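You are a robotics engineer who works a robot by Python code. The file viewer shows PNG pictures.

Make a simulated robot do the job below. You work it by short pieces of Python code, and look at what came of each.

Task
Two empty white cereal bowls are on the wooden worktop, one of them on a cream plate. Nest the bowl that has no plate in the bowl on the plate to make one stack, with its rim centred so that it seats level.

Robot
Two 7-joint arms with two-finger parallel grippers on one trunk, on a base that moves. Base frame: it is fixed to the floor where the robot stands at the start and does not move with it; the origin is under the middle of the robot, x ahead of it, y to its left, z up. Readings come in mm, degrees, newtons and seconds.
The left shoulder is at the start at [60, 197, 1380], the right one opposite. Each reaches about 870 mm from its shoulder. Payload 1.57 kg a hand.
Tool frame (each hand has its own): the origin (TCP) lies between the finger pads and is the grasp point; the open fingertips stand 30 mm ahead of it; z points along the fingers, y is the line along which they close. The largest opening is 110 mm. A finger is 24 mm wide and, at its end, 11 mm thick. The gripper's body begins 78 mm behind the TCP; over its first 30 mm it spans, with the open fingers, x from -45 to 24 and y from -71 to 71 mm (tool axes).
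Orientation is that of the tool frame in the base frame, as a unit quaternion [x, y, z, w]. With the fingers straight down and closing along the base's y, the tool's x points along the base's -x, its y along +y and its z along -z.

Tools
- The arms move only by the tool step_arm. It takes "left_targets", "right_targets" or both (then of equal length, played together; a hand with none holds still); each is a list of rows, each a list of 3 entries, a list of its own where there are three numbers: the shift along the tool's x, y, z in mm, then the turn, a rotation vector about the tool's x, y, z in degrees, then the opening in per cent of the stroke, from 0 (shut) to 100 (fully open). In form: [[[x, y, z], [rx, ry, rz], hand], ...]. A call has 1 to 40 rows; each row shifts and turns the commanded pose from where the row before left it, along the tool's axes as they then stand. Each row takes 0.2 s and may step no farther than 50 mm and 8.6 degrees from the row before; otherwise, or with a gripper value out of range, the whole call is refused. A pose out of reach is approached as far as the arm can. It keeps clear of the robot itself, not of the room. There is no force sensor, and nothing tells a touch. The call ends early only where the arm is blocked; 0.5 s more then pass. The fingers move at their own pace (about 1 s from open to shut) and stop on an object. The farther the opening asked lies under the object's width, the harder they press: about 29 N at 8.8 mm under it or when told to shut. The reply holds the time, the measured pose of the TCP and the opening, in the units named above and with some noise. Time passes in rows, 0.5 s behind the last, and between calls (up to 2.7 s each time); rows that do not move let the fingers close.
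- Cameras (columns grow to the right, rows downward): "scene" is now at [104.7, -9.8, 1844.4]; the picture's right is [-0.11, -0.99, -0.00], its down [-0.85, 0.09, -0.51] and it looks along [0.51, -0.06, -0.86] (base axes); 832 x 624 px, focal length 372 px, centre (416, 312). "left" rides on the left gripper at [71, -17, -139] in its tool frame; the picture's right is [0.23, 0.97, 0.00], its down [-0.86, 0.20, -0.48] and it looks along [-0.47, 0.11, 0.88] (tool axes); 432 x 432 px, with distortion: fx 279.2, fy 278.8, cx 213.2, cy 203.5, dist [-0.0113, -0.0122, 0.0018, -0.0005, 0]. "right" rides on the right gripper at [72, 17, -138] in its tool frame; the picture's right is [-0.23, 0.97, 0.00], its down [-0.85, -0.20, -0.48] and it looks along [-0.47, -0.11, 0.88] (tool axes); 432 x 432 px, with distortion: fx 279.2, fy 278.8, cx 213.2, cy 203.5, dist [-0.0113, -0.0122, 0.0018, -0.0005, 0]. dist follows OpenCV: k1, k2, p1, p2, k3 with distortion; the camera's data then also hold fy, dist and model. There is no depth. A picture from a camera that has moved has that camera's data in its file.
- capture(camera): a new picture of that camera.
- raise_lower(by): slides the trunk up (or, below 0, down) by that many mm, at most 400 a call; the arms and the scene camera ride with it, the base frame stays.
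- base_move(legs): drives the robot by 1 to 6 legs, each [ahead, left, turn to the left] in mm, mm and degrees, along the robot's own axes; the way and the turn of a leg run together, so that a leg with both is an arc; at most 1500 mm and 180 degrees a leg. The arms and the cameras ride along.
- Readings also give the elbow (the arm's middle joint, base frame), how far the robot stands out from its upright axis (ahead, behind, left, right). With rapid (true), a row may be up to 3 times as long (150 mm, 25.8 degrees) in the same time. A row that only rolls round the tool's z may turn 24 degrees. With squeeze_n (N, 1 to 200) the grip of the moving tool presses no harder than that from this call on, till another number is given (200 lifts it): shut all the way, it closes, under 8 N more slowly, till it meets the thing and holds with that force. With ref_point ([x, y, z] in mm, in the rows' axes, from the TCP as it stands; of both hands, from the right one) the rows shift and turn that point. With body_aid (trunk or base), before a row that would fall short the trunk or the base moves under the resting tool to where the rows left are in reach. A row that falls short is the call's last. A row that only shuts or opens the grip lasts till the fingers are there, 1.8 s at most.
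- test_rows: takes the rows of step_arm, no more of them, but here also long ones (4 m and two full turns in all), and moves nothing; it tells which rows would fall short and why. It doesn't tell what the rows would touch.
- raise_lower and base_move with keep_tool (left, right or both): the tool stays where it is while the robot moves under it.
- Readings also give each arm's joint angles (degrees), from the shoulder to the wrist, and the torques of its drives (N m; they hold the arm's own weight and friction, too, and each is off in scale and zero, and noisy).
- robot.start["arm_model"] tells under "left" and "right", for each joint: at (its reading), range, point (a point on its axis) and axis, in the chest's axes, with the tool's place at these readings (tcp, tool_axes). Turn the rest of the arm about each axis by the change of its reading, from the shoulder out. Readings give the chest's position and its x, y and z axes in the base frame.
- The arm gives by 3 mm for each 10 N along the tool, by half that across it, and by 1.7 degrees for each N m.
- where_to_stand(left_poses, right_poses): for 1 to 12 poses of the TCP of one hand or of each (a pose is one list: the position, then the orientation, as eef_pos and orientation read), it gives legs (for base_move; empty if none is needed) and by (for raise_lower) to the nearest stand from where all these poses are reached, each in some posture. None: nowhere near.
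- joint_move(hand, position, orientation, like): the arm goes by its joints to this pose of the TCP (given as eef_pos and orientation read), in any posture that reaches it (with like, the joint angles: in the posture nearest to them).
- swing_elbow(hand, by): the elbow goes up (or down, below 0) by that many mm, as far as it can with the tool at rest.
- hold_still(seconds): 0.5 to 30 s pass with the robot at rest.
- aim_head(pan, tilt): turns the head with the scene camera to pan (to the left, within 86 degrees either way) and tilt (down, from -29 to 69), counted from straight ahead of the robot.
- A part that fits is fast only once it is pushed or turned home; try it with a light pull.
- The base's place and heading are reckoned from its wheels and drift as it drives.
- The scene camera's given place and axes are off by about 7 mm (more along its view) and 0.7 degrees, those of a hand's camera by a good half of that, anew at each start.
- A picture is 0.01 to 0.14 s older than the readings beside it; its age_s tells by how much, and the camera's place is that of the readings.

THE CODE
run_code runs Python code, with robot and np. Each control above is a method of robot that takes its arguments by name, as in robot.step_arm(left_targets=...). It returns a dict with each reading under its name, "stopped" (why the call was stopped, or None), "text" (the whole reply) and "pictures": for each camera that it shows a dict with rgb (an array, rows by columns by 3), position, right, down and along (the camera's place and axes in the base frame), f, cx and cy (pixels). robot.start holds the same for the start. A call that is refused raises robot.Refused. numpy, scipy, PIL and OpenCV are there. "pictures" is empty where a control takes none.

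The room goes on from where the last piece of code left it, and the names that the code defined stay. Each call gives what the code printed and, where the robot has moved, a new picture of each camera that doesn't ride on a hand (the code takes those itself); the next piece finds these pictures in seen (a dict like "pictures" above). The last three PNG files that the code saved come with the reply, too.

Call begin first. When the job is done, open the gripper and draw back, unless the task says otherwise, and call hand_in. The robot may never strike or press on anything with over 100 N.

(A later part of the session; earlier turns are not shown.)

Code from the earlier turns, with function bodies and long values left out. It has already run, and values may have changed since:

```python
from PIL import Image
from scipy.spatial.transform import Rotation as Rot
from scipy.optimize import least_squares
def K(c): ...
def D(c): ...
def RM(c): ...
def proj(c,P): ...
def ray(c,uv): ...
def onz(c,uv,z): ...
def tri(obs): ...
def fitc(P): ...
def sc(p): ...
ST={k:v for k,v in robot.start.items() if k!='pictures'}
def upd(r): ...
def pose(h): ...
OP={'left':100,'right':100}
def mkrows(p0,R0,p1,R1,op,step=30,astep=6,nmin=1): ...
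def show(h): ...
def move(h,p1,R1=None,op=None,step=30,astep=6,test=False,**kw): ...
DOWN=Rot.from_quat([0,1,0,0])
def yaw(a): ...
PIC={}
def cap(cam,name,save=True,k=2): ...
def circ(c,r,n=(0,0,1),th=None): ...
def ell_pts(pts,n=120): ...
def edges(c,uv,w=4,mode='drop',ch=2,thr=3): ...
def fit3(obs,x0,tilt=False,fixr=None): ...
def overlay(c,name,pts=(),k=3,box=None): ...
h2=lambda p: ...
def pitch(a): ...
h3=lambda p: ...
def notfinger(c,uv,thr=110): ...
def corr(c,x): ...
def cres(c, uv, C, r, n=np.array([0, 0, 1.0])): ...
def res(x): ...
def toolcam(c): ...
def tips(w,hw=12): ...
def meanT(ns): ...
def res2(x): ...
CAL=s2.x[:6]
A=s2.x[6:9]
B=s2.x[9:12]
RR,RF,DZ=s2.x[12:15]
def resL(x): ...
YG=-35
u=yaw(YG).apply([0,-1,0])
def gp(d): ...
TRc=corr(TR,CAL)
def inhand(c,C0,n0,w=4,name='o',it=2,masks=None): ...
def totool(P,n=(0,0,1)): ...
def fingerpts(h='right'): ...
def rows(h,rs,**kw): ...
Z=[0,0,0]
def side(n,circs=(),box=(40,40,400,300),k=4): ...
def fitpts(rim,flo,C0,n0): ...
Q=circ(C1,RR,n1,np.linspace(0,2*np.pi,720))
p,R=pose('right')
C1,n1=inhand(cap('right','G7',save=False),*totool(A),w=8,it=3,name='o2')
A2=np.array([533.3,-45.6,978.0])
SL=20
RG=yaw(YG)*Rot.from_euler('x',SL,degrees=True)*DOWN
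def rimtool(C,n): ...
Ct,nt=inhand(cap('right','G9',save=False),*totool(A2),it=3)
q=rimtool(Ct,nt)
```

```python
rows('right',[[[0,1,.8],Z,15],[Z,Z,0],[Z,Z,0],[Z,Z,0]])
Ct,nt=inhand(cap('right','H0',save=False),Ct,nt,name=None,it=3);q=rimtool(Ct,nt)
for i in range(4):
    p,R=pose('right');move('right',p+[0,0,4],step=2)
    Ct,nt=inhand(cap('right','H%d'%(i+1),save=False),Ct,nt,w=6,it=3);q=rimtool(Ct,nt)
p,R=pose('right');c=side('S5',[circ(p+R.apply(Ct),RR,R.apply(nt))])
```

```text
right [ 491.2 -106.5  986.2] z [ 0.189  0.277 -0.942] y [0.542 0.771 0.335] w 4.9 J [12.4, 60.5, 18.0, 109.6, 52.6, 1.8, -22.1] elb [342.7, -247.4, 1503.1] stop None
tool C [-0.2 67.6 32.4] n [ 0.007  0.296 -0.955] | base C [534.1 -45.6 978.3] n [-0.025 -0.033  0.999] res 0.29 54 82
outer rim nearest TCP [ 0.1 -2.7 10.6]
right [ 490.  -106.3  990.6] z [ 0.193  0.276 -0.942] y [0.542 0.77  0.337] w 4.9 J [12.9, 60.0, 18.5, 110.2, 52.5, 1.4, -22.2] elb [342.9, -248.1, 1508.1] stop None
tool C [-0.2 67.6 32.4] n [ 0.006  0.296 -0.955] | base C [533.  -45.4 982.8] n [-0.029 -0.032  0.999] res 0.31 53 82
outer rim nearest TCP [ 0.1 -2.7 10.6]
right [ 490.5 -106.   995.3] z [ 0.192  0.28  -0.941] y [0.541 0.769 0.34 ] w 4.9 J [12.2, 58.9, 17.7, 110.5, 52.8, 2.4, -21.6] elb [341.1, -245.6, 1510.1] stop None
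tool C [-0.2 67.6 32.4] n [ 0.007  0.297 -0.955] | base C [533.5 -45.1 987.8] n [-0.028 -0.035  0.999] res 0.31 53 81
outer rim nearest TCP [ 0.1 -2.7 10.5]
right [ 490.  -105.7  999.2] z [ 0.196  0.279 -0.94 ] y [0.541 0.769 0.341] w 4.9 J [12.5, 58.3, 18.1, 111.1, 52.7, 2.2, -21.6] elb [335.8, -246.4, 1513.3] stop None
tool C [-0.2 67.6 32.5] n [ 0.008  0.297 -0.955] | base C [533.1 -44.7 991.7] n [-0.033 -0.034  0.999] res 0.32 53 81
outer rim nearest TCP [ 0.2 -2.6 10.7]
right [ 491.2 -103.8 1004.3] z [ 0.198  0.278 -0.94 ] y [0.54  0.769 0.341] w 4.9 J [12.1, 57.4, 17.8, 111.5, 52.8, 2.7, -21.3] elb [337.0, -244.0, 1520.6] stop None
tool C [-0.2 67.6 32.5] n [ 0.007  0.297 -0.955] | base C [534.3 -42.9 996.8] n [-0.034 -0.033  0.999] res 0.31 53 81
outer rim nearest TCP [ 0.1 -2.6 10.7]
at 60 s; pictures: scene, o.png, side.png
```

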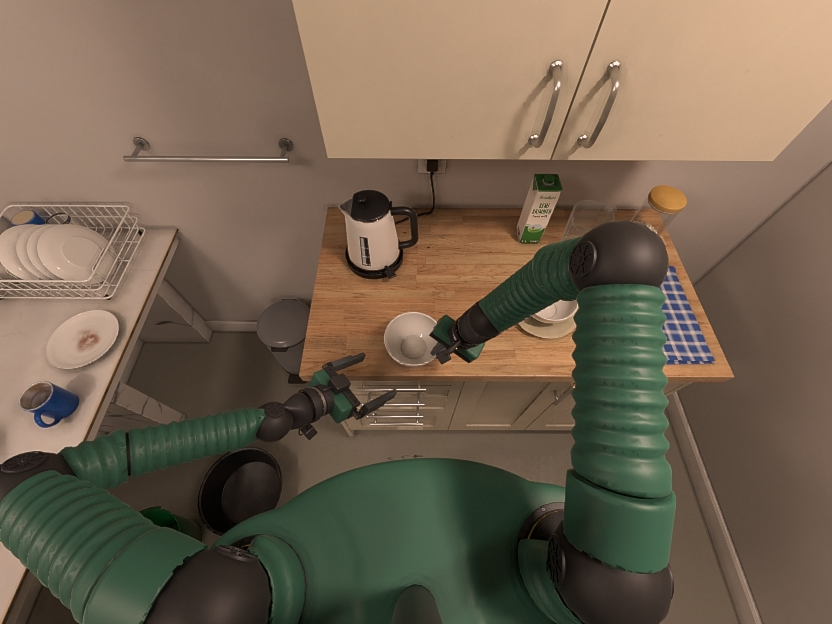

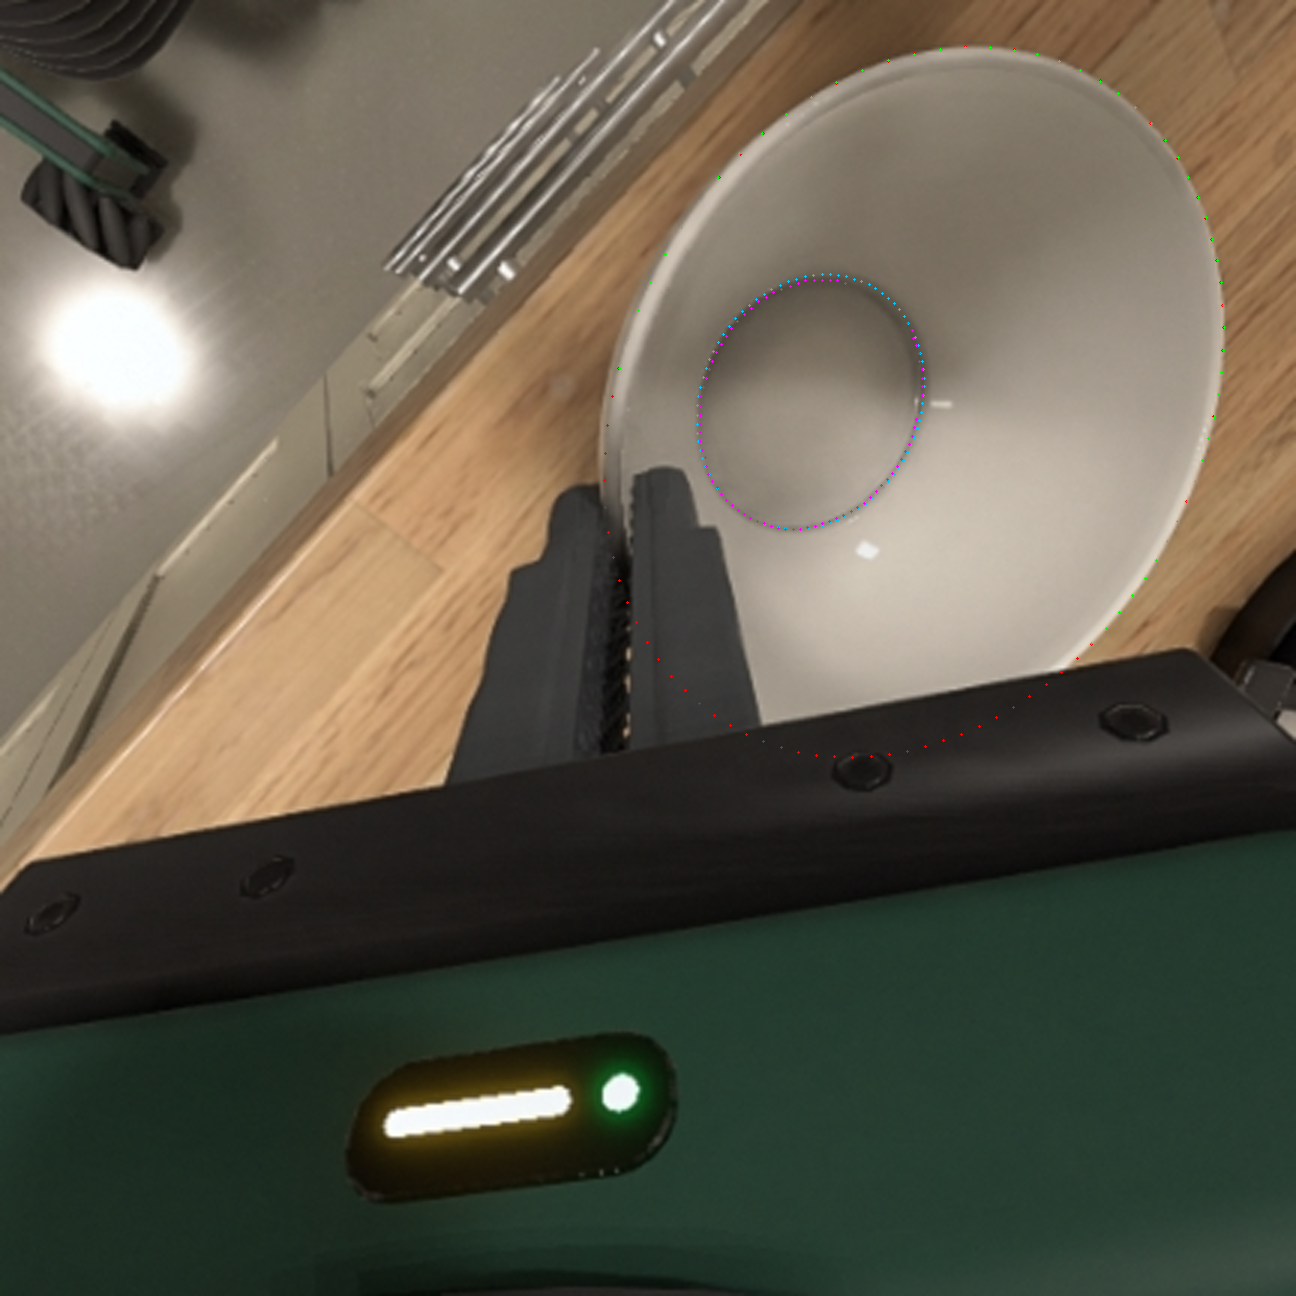

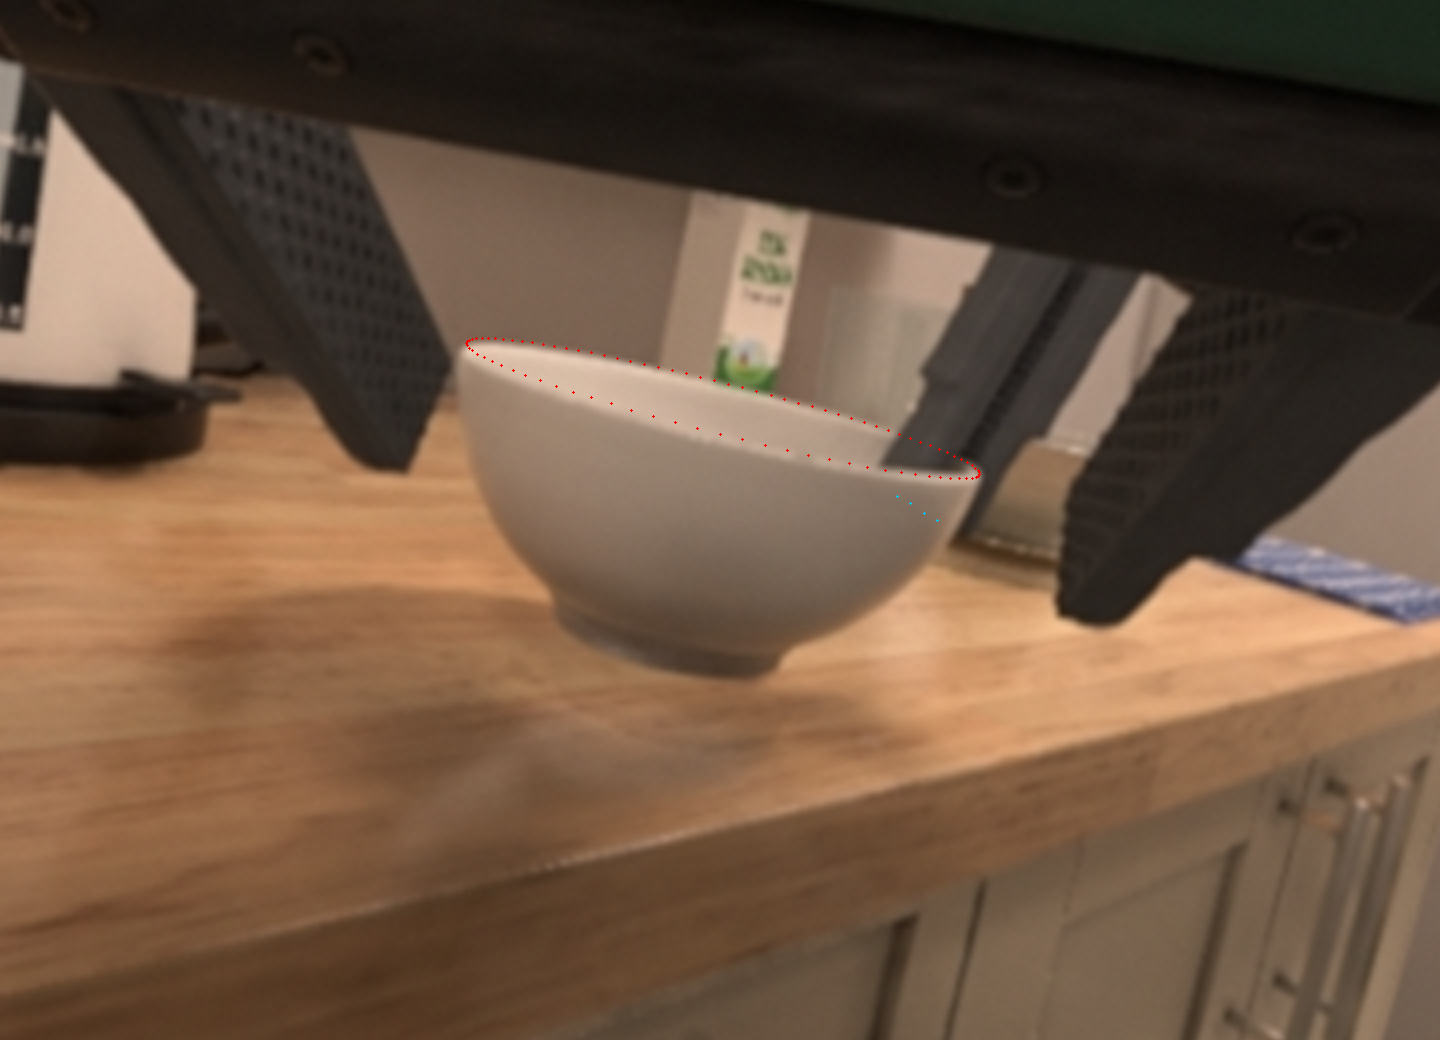

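```python
RP=yaw(YG)*Rot.from_euler('x',18,degrees=True)*DOWN
print(RP.apply(nt))
def place(C,R=None,**kw):
    R=RP if R is None else R
    return move('right',np.array(C)-R.apply(Ct),R,**kw)
def chk(n,name=None):
    C,m=inhand(cap('right',n,save=False),Ct,nt,w=3,it=2,name=name);return C,m
place([600,-200,1003],step=10);chk('H5')
place([605,-210,1082],step=10);chk('H6')
place([B[0],B[1],1082],step=12,test=True)
```

```text
[-0.01290829 -0.00624027  0.99989721]
right [ 555.9 -261.9 1010.3] z [ 0.173  0.258 -0.951] y [0.546 0.778 0.311] w 4.9 J [12.4, 61.4, -4.7, 90.2, 45.9, 30.4, -19.9] elb [342.0, -262.9, 1496.5] stop None
tool C [-0.2 67.4 32.4] n [ 0.002  0.296 -0.955] | base C [ 598.5 -201.2 1000.4] n [-0.005 -0.015  1.   ] res 0.19 54 72
right [ 562.  -272.7 1091.8] z [ 0.175  0.254 -0.951] y [0.544 0.78  0.308] w 4.9 J [10.1, 50.7, -9.1, 92.7, 41.1, 38.1, -13.7] elb [317.0, -250.3, 1548.9] stop None
tool C [-0.2 67.4 32.4] n [ 0.002  0.296 -0.955] | base C [ 604.6 -212.  1081.7] n [-0.008 -0.01   1.   ] res 0.18 48 69
every row is in reach
at 66 s; pictures: scene
```

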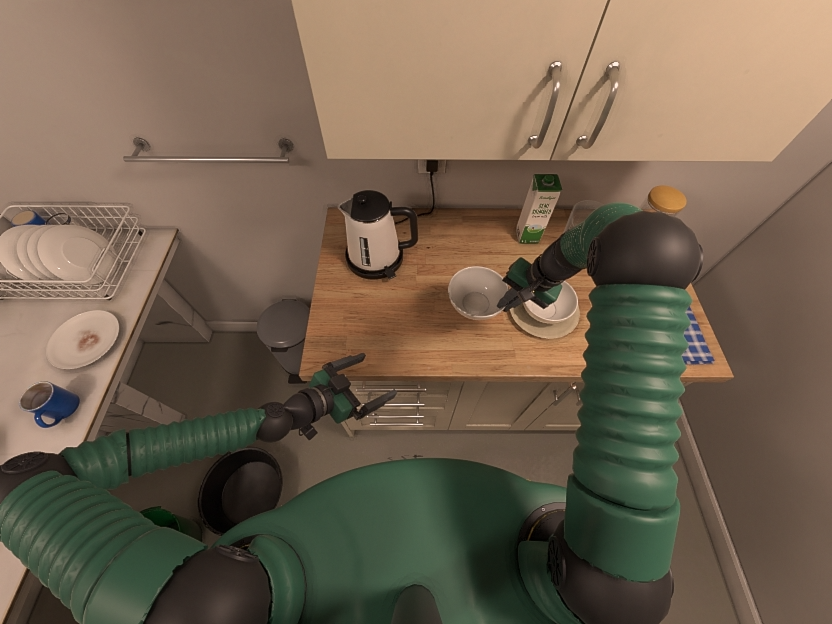

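```python
place([B[0],B[1],1080],step=12);chk('H7','o')
RL=yaw(-50)*pitch(62)*DOWN
r=move('left',[505,-275,1008],RL,test=True)
```

```text
right [ 587.7 -484.3 1090.7] z [ 0.18   0.252 -0.951] y [0.549 0.777 0.309] w 4.9 J [30.6, 72.0, -12.9, 48.0, 34.1, 64.4, -15.6] elb [319.2, -358.8, 1440.7] stop None
tool C [-0.2 67.7 32.7] n [ 0.006  0.301 -0.954] | base C [ 630.9 -423.6 1080.6] n [-0.011 -0.002  1.   ] res 0.21 55 90
every row is in reach
at 71 s; pictures: scene, o.png
```

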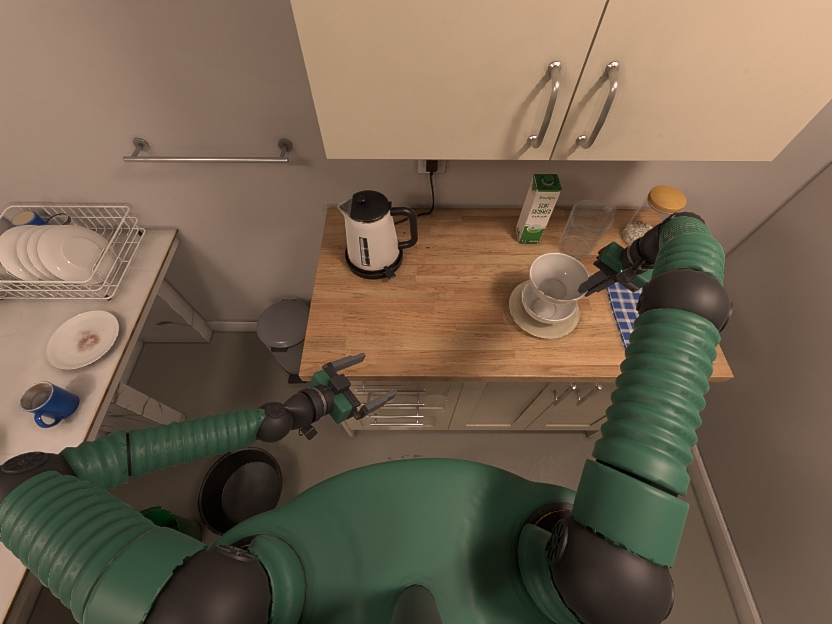

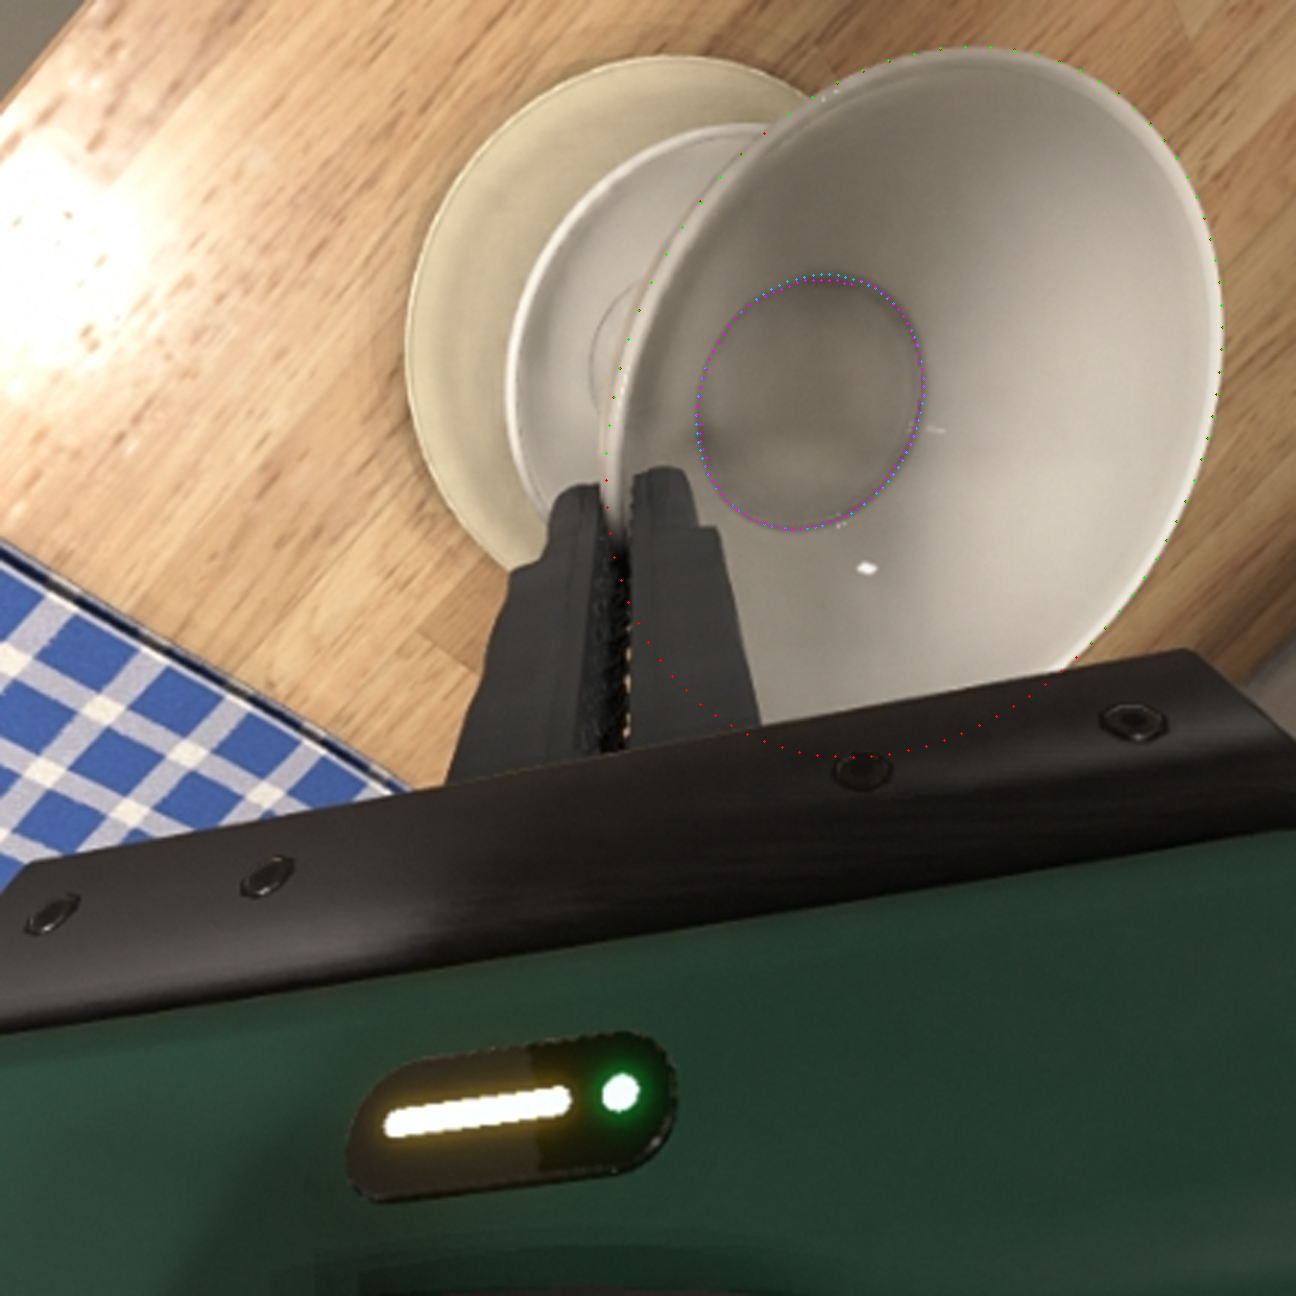

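```python
move('left',[505,-275,1010],RL,step=25)
place([B[0],B[1],1030],step=8)
def both(n):
    p,R=pose('right');Cw=p+R.apply(Ct);print('held',np.round(Cw,1),np.round(R.apply(nt),3))
    side('S'+n,[circ(Cw,RR,R.apply(nt)),circ(B,RR)],box=(130,110,330,250),k=7)
    c=corr(cap('right','H'+n,save=False),CAL);overlay(c,'o',[proj(c,circ(Cw,RR,R.apply(nt))),proj(c,circ(B,RR))],4,(110,0,432,270))
both('8')
```

```text
left [ 505.4 -276.6 1012.1] z [ 0.567 -0.679 -0.467] y [0.769 0.64  0.003] w 109.9 J [2.5, 112.2, 68.7, 86.6, -4.3, -38.9, -90.3] elb [343.0, 180.2, 1250.7] stop None
right [ 585.6 -485.5 1041.2] z [ 0.181  0.251 -0.951] y [0.548 0.777 0.31 ] w 4.9 J [31.3, 77.5, -11.9, 46.0, 34.5, 60.8, -16.9] elb [321.8, -366.3, 1413.5] stop None
held [ 628.7 -424.9 1031.2] [-0.016 -0.005  1.   ]
at 77 s; pictures: scene, side.png, o.png
```

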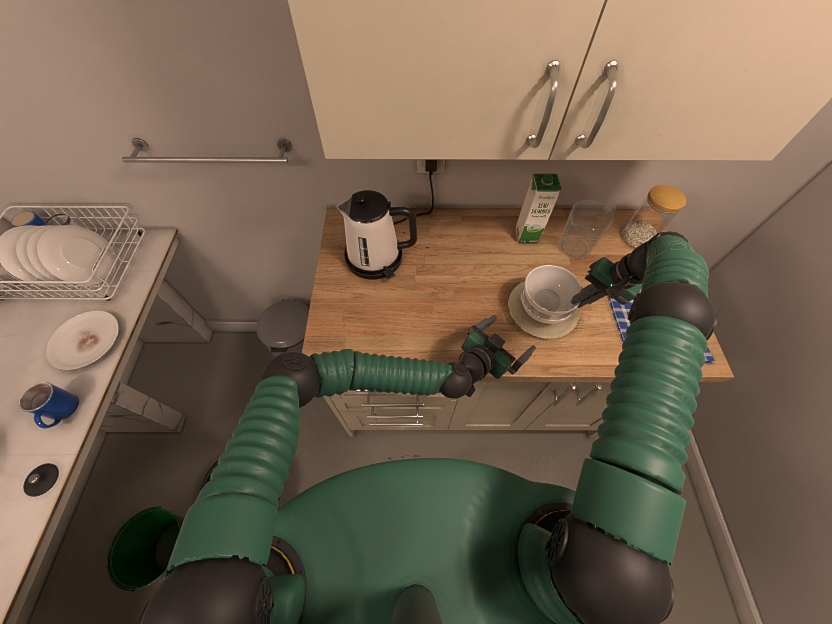

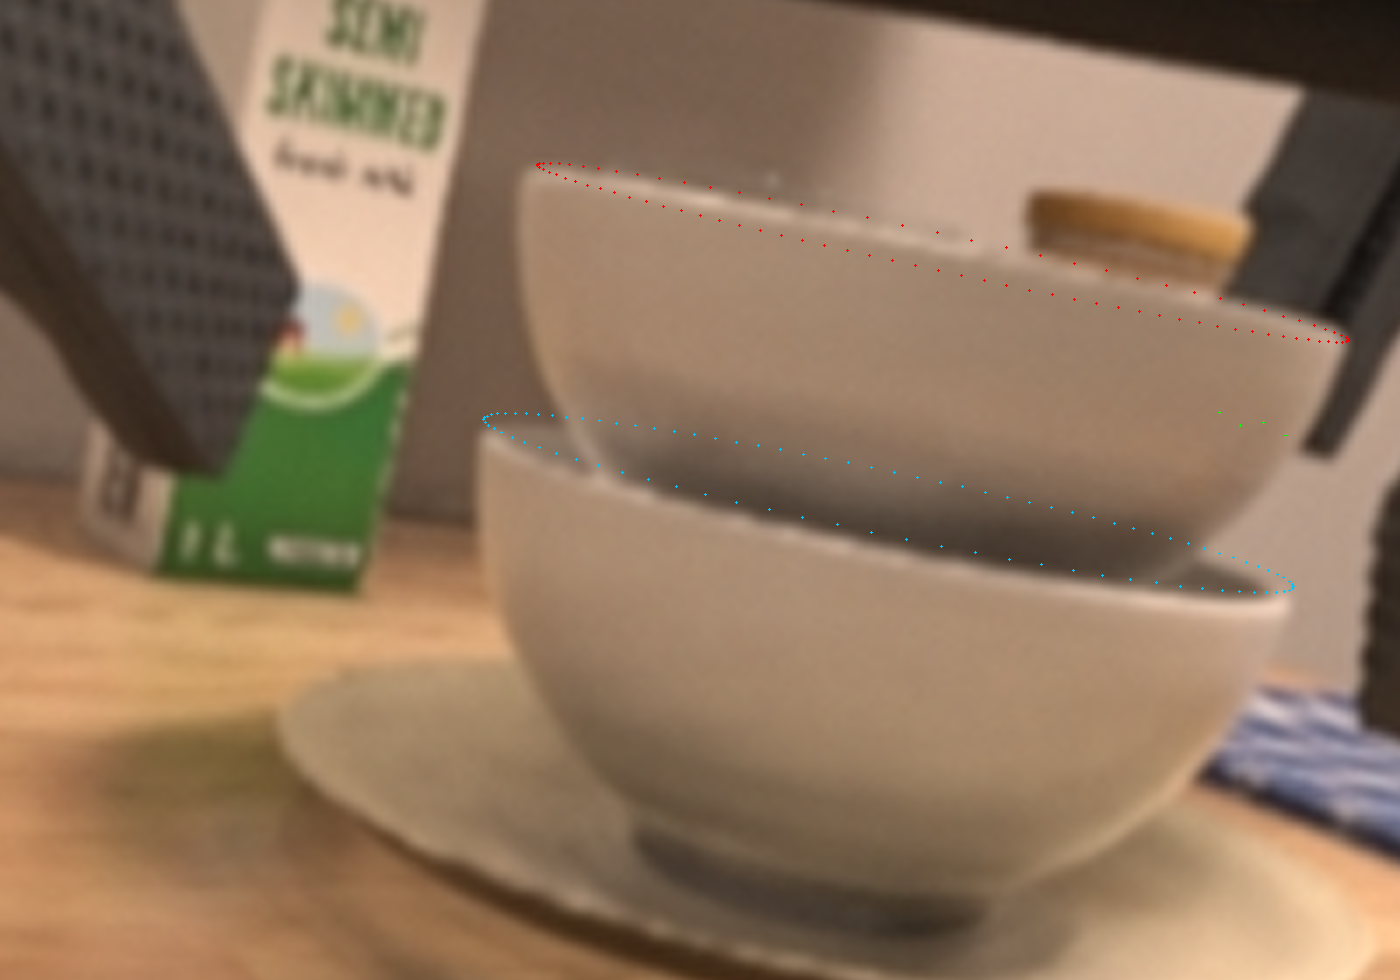

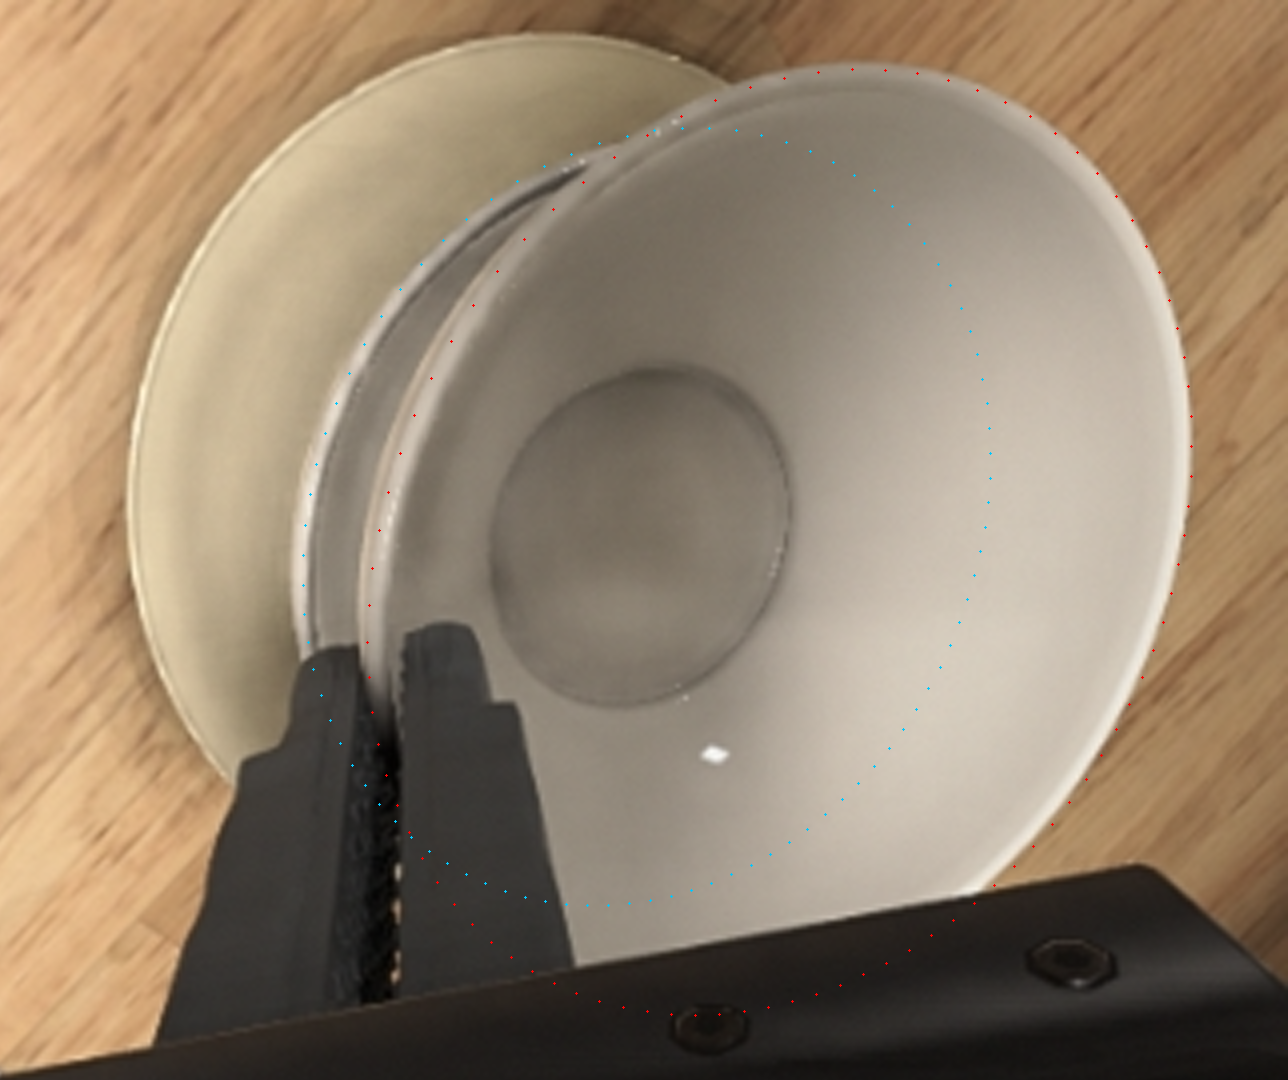

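```python
def nudge(d,n=1,op=None):
    p,R=pose('right');op=OP['right'] if op is None else op
    return rows('right',[[(R.inv().apply(d)/n).tolist(),Z,op]]*n)
nudge([0.5,-0.8,-19],6)
both('9')
```

```text
right [ 586.7 -486.3 1021.2] z [ 0.18   0.252 -0.951] y [0.549 0.777 0.309] w 4.9 J [31.7, 81.1, -11.6, 42.5, 34.4, 60.5, -16.5] elb [322.9, -369.0, 1393.4] stop None
held [ 629.8 -425.7 1011.2] [-0.014 -0.006  1.   ]
at 79 s; pictures: scene, side.png, o.png
```

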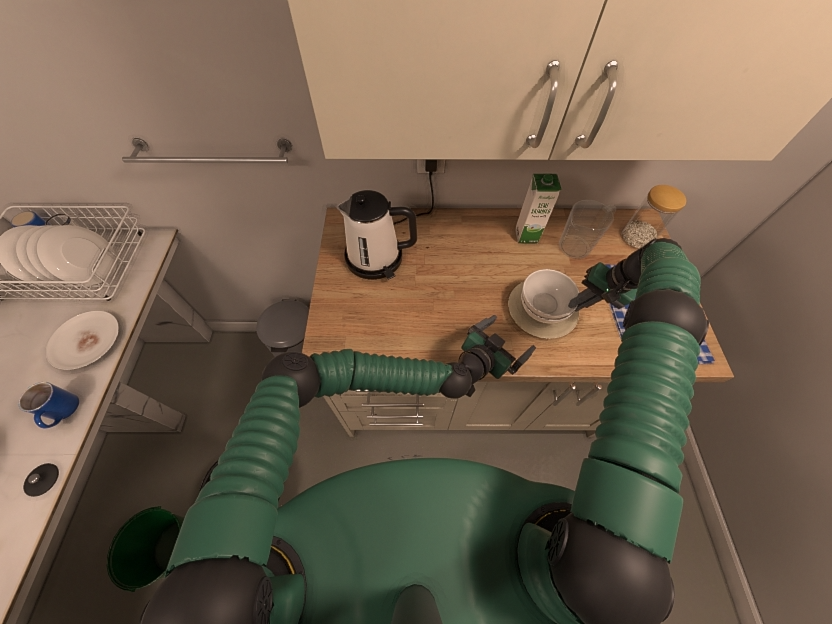

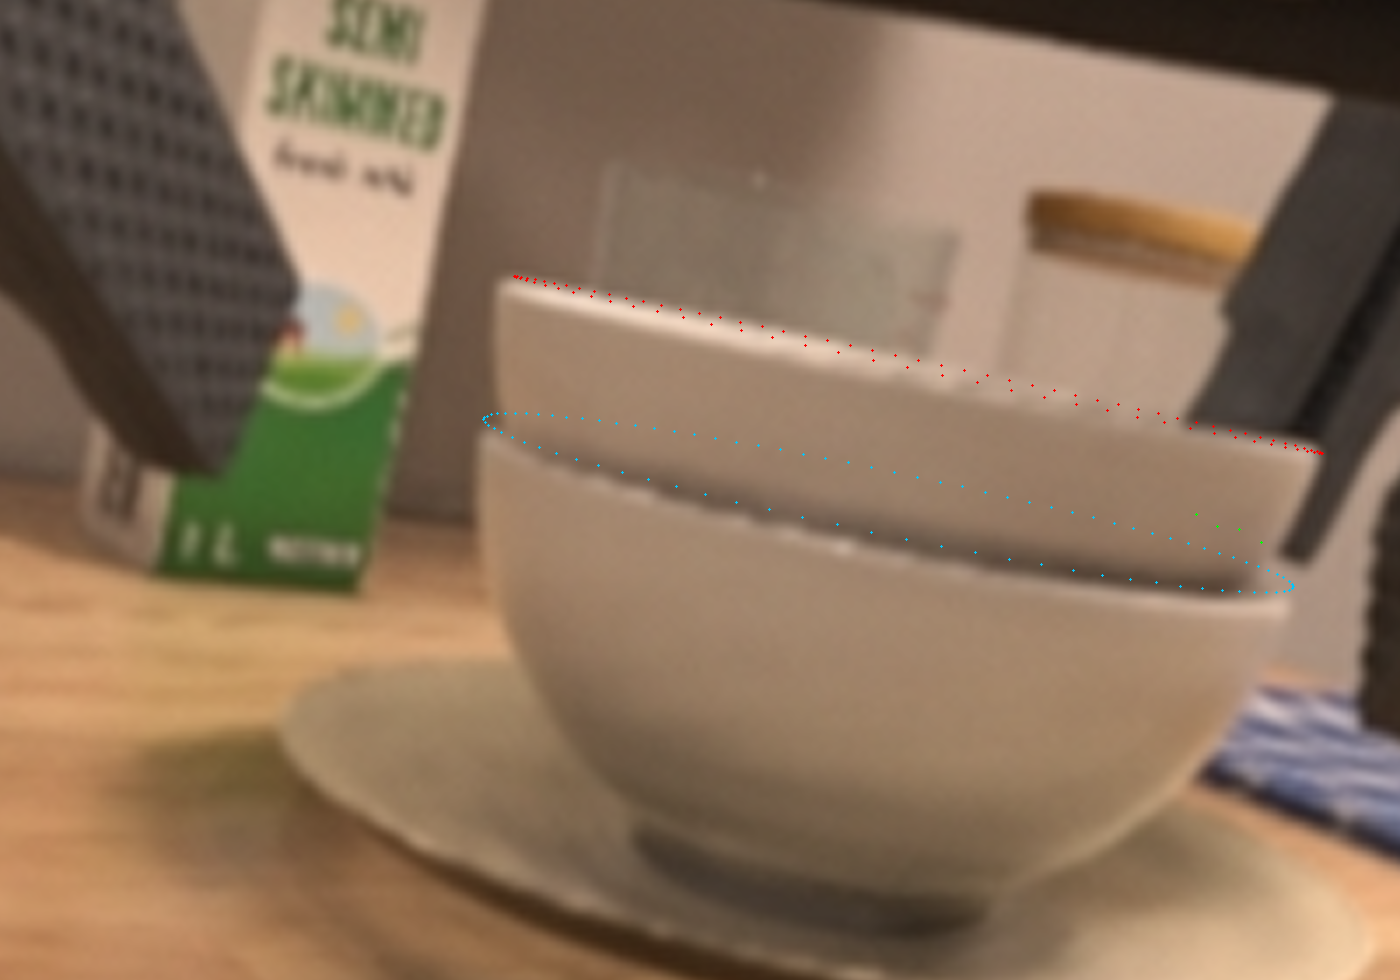

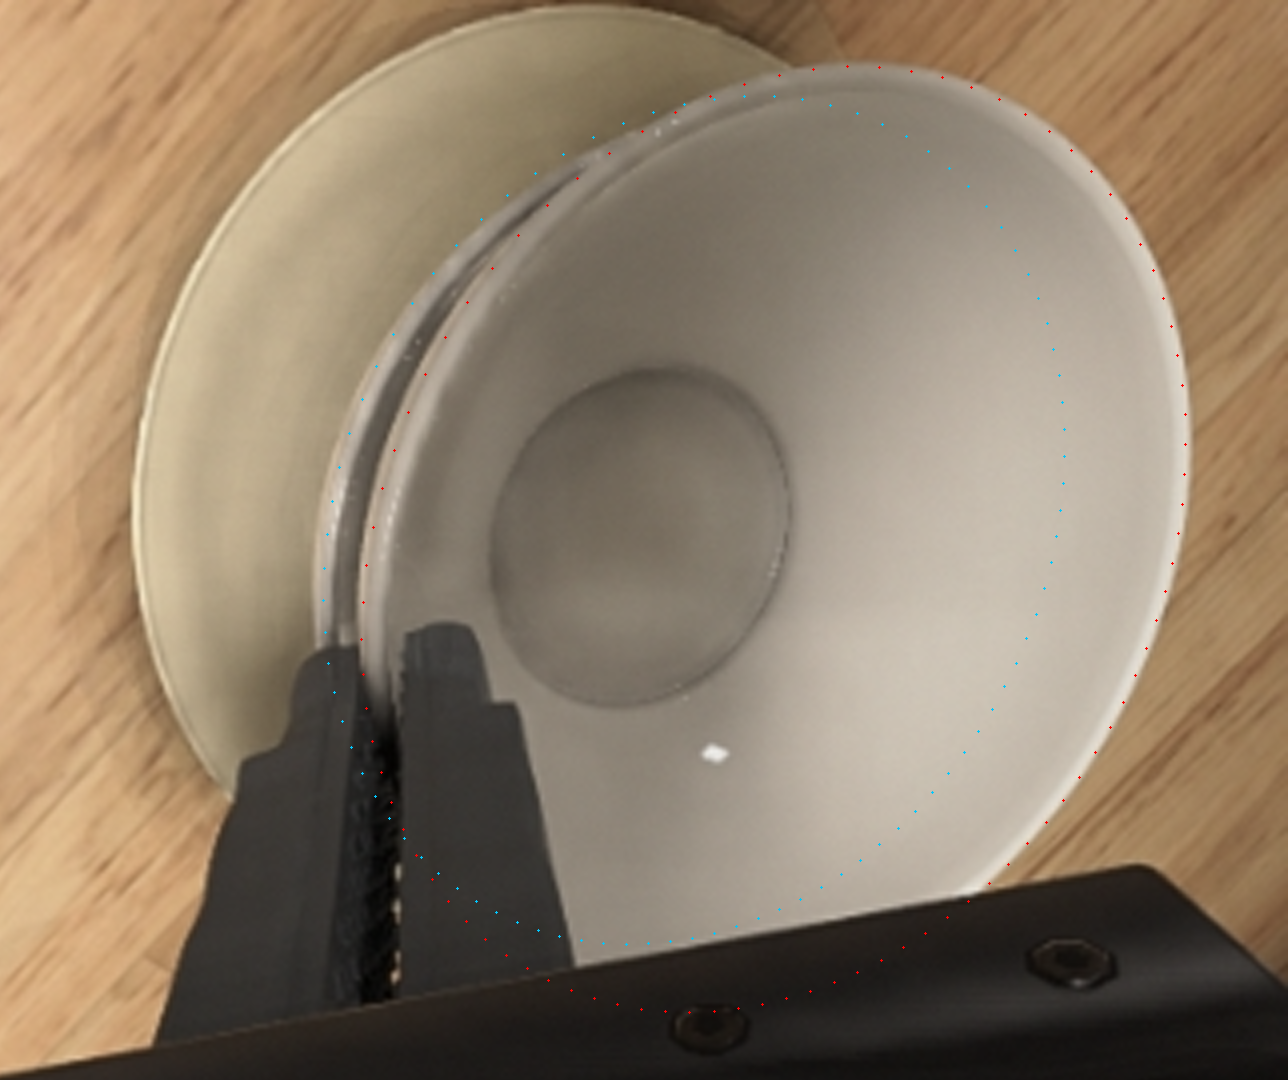

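```python
nudge(1.2*u+[0,0,-3.5],3)
both('10');chk('H10b')
```

```text
right [ 585.4 -486.9 1019.7] z [ 0.181  0.255 -0.95 ] y [0.548 0.776 0.313] w 4.9 J [31.8, 81.7, -11.5, 41.7, 34.4, 60.9, -16.4] elb [321.0, -372.2, 1390.1] stop None
held [ 628.5 -426.3 1010. ] [-0.015 -0.009  1.   ]
tool C [-0.2 68.1 33.2] n [ 0.012  0.302 -0.953] | base C [ 628.9 -425.7 1009.5] n [-0.017 -0.003  1.   ] res 0.41 49 90
at 79 s; pictures: scene, side.png, o.png
```

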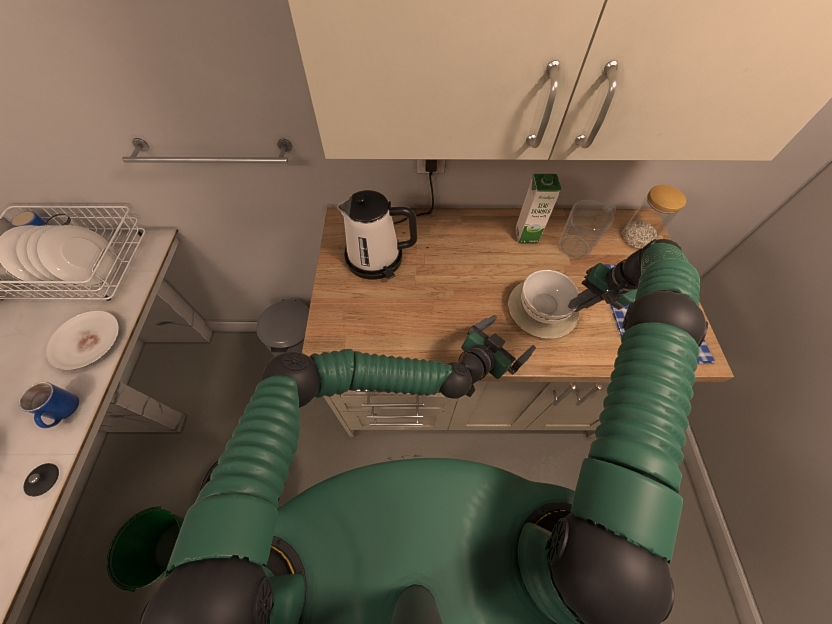

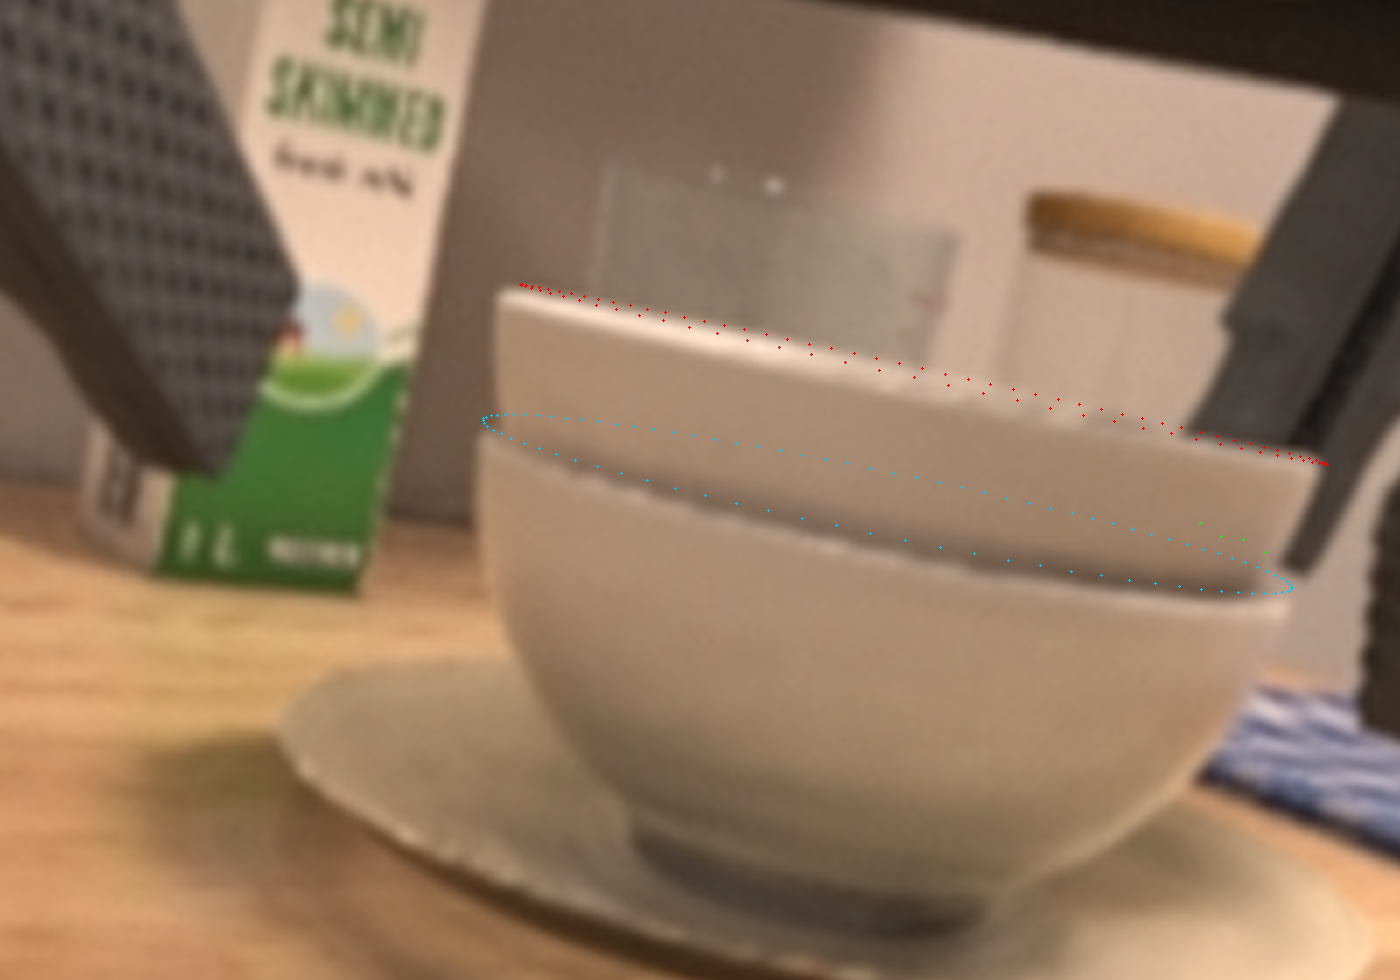

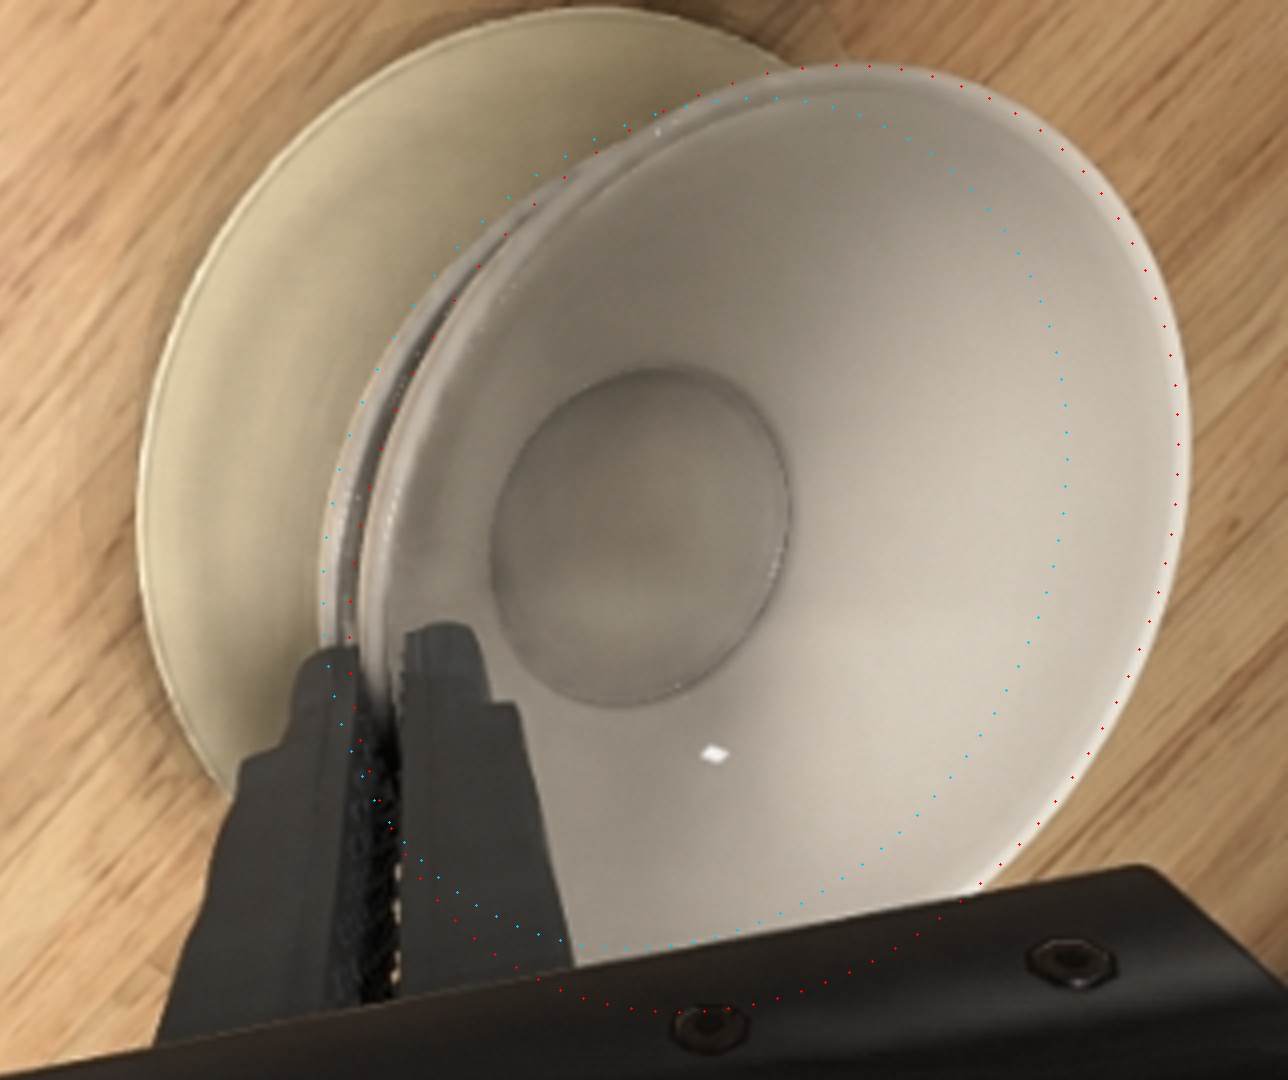

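```python
nudge(np.array([0.7,-0.7,-1.5]),2)
side('S11',[],box=(130,110,330,250),k=5);a=np.array(Image.open('side.png'))
rows('right',[[Z,Z,8],[Z,Z,8]])
rows('right',[[Z,Z,16],[Z,Z,16]])
side('S12',[],box=(130,110,330,250),k=5);b=np.array(Image.open('side.png'))
Image.fromarray(np.hstack([a,b])).save('side.png')
C2,n2=inhand(cap('right','H12',save=False),Ct,nt,w=5,it=3)
```

```text
right [ 585.4 -487.1 1019.3] z [ 0.177  0.257 -0.95 ] y [0.549 0.776 0.312] w 4.9 J [32.0, 82.7, -11.7, 39.7, 34.2, 62.0, -15.8] elb [320.8, -369.0, 1386.8] stop None
right [ 586.3 -486.5 1017.9] z [ 0.179  0.258 -0.949] y [0.547 0.776 0.314] w 8.1 J [32.1, 83.0, -11.6, 39.3, 34.3, 61.9, -15.9] elb [319.9, -372.2, 1383.3] stop None
right [ 586.3 -484.8 1017.4] z [ 0.18   0.26  -0.949] y [0.548 0.774 0.316] w 17.0 J [32.2, 83.2, -11.6, 38.8, 34.3, 62.1, -15.9] elb [320.7, -369.1, 1382.1] stop None
tool C [ 1.6 67.7 33. ] n [ 0.008  0.305 -0.952] | base C [ 628.1 -422.9 1007.5] n [-0.01  -0.006  1.   ] res 0.37 48 80
at 81 s; pictures: scene, side.png, o.png
```

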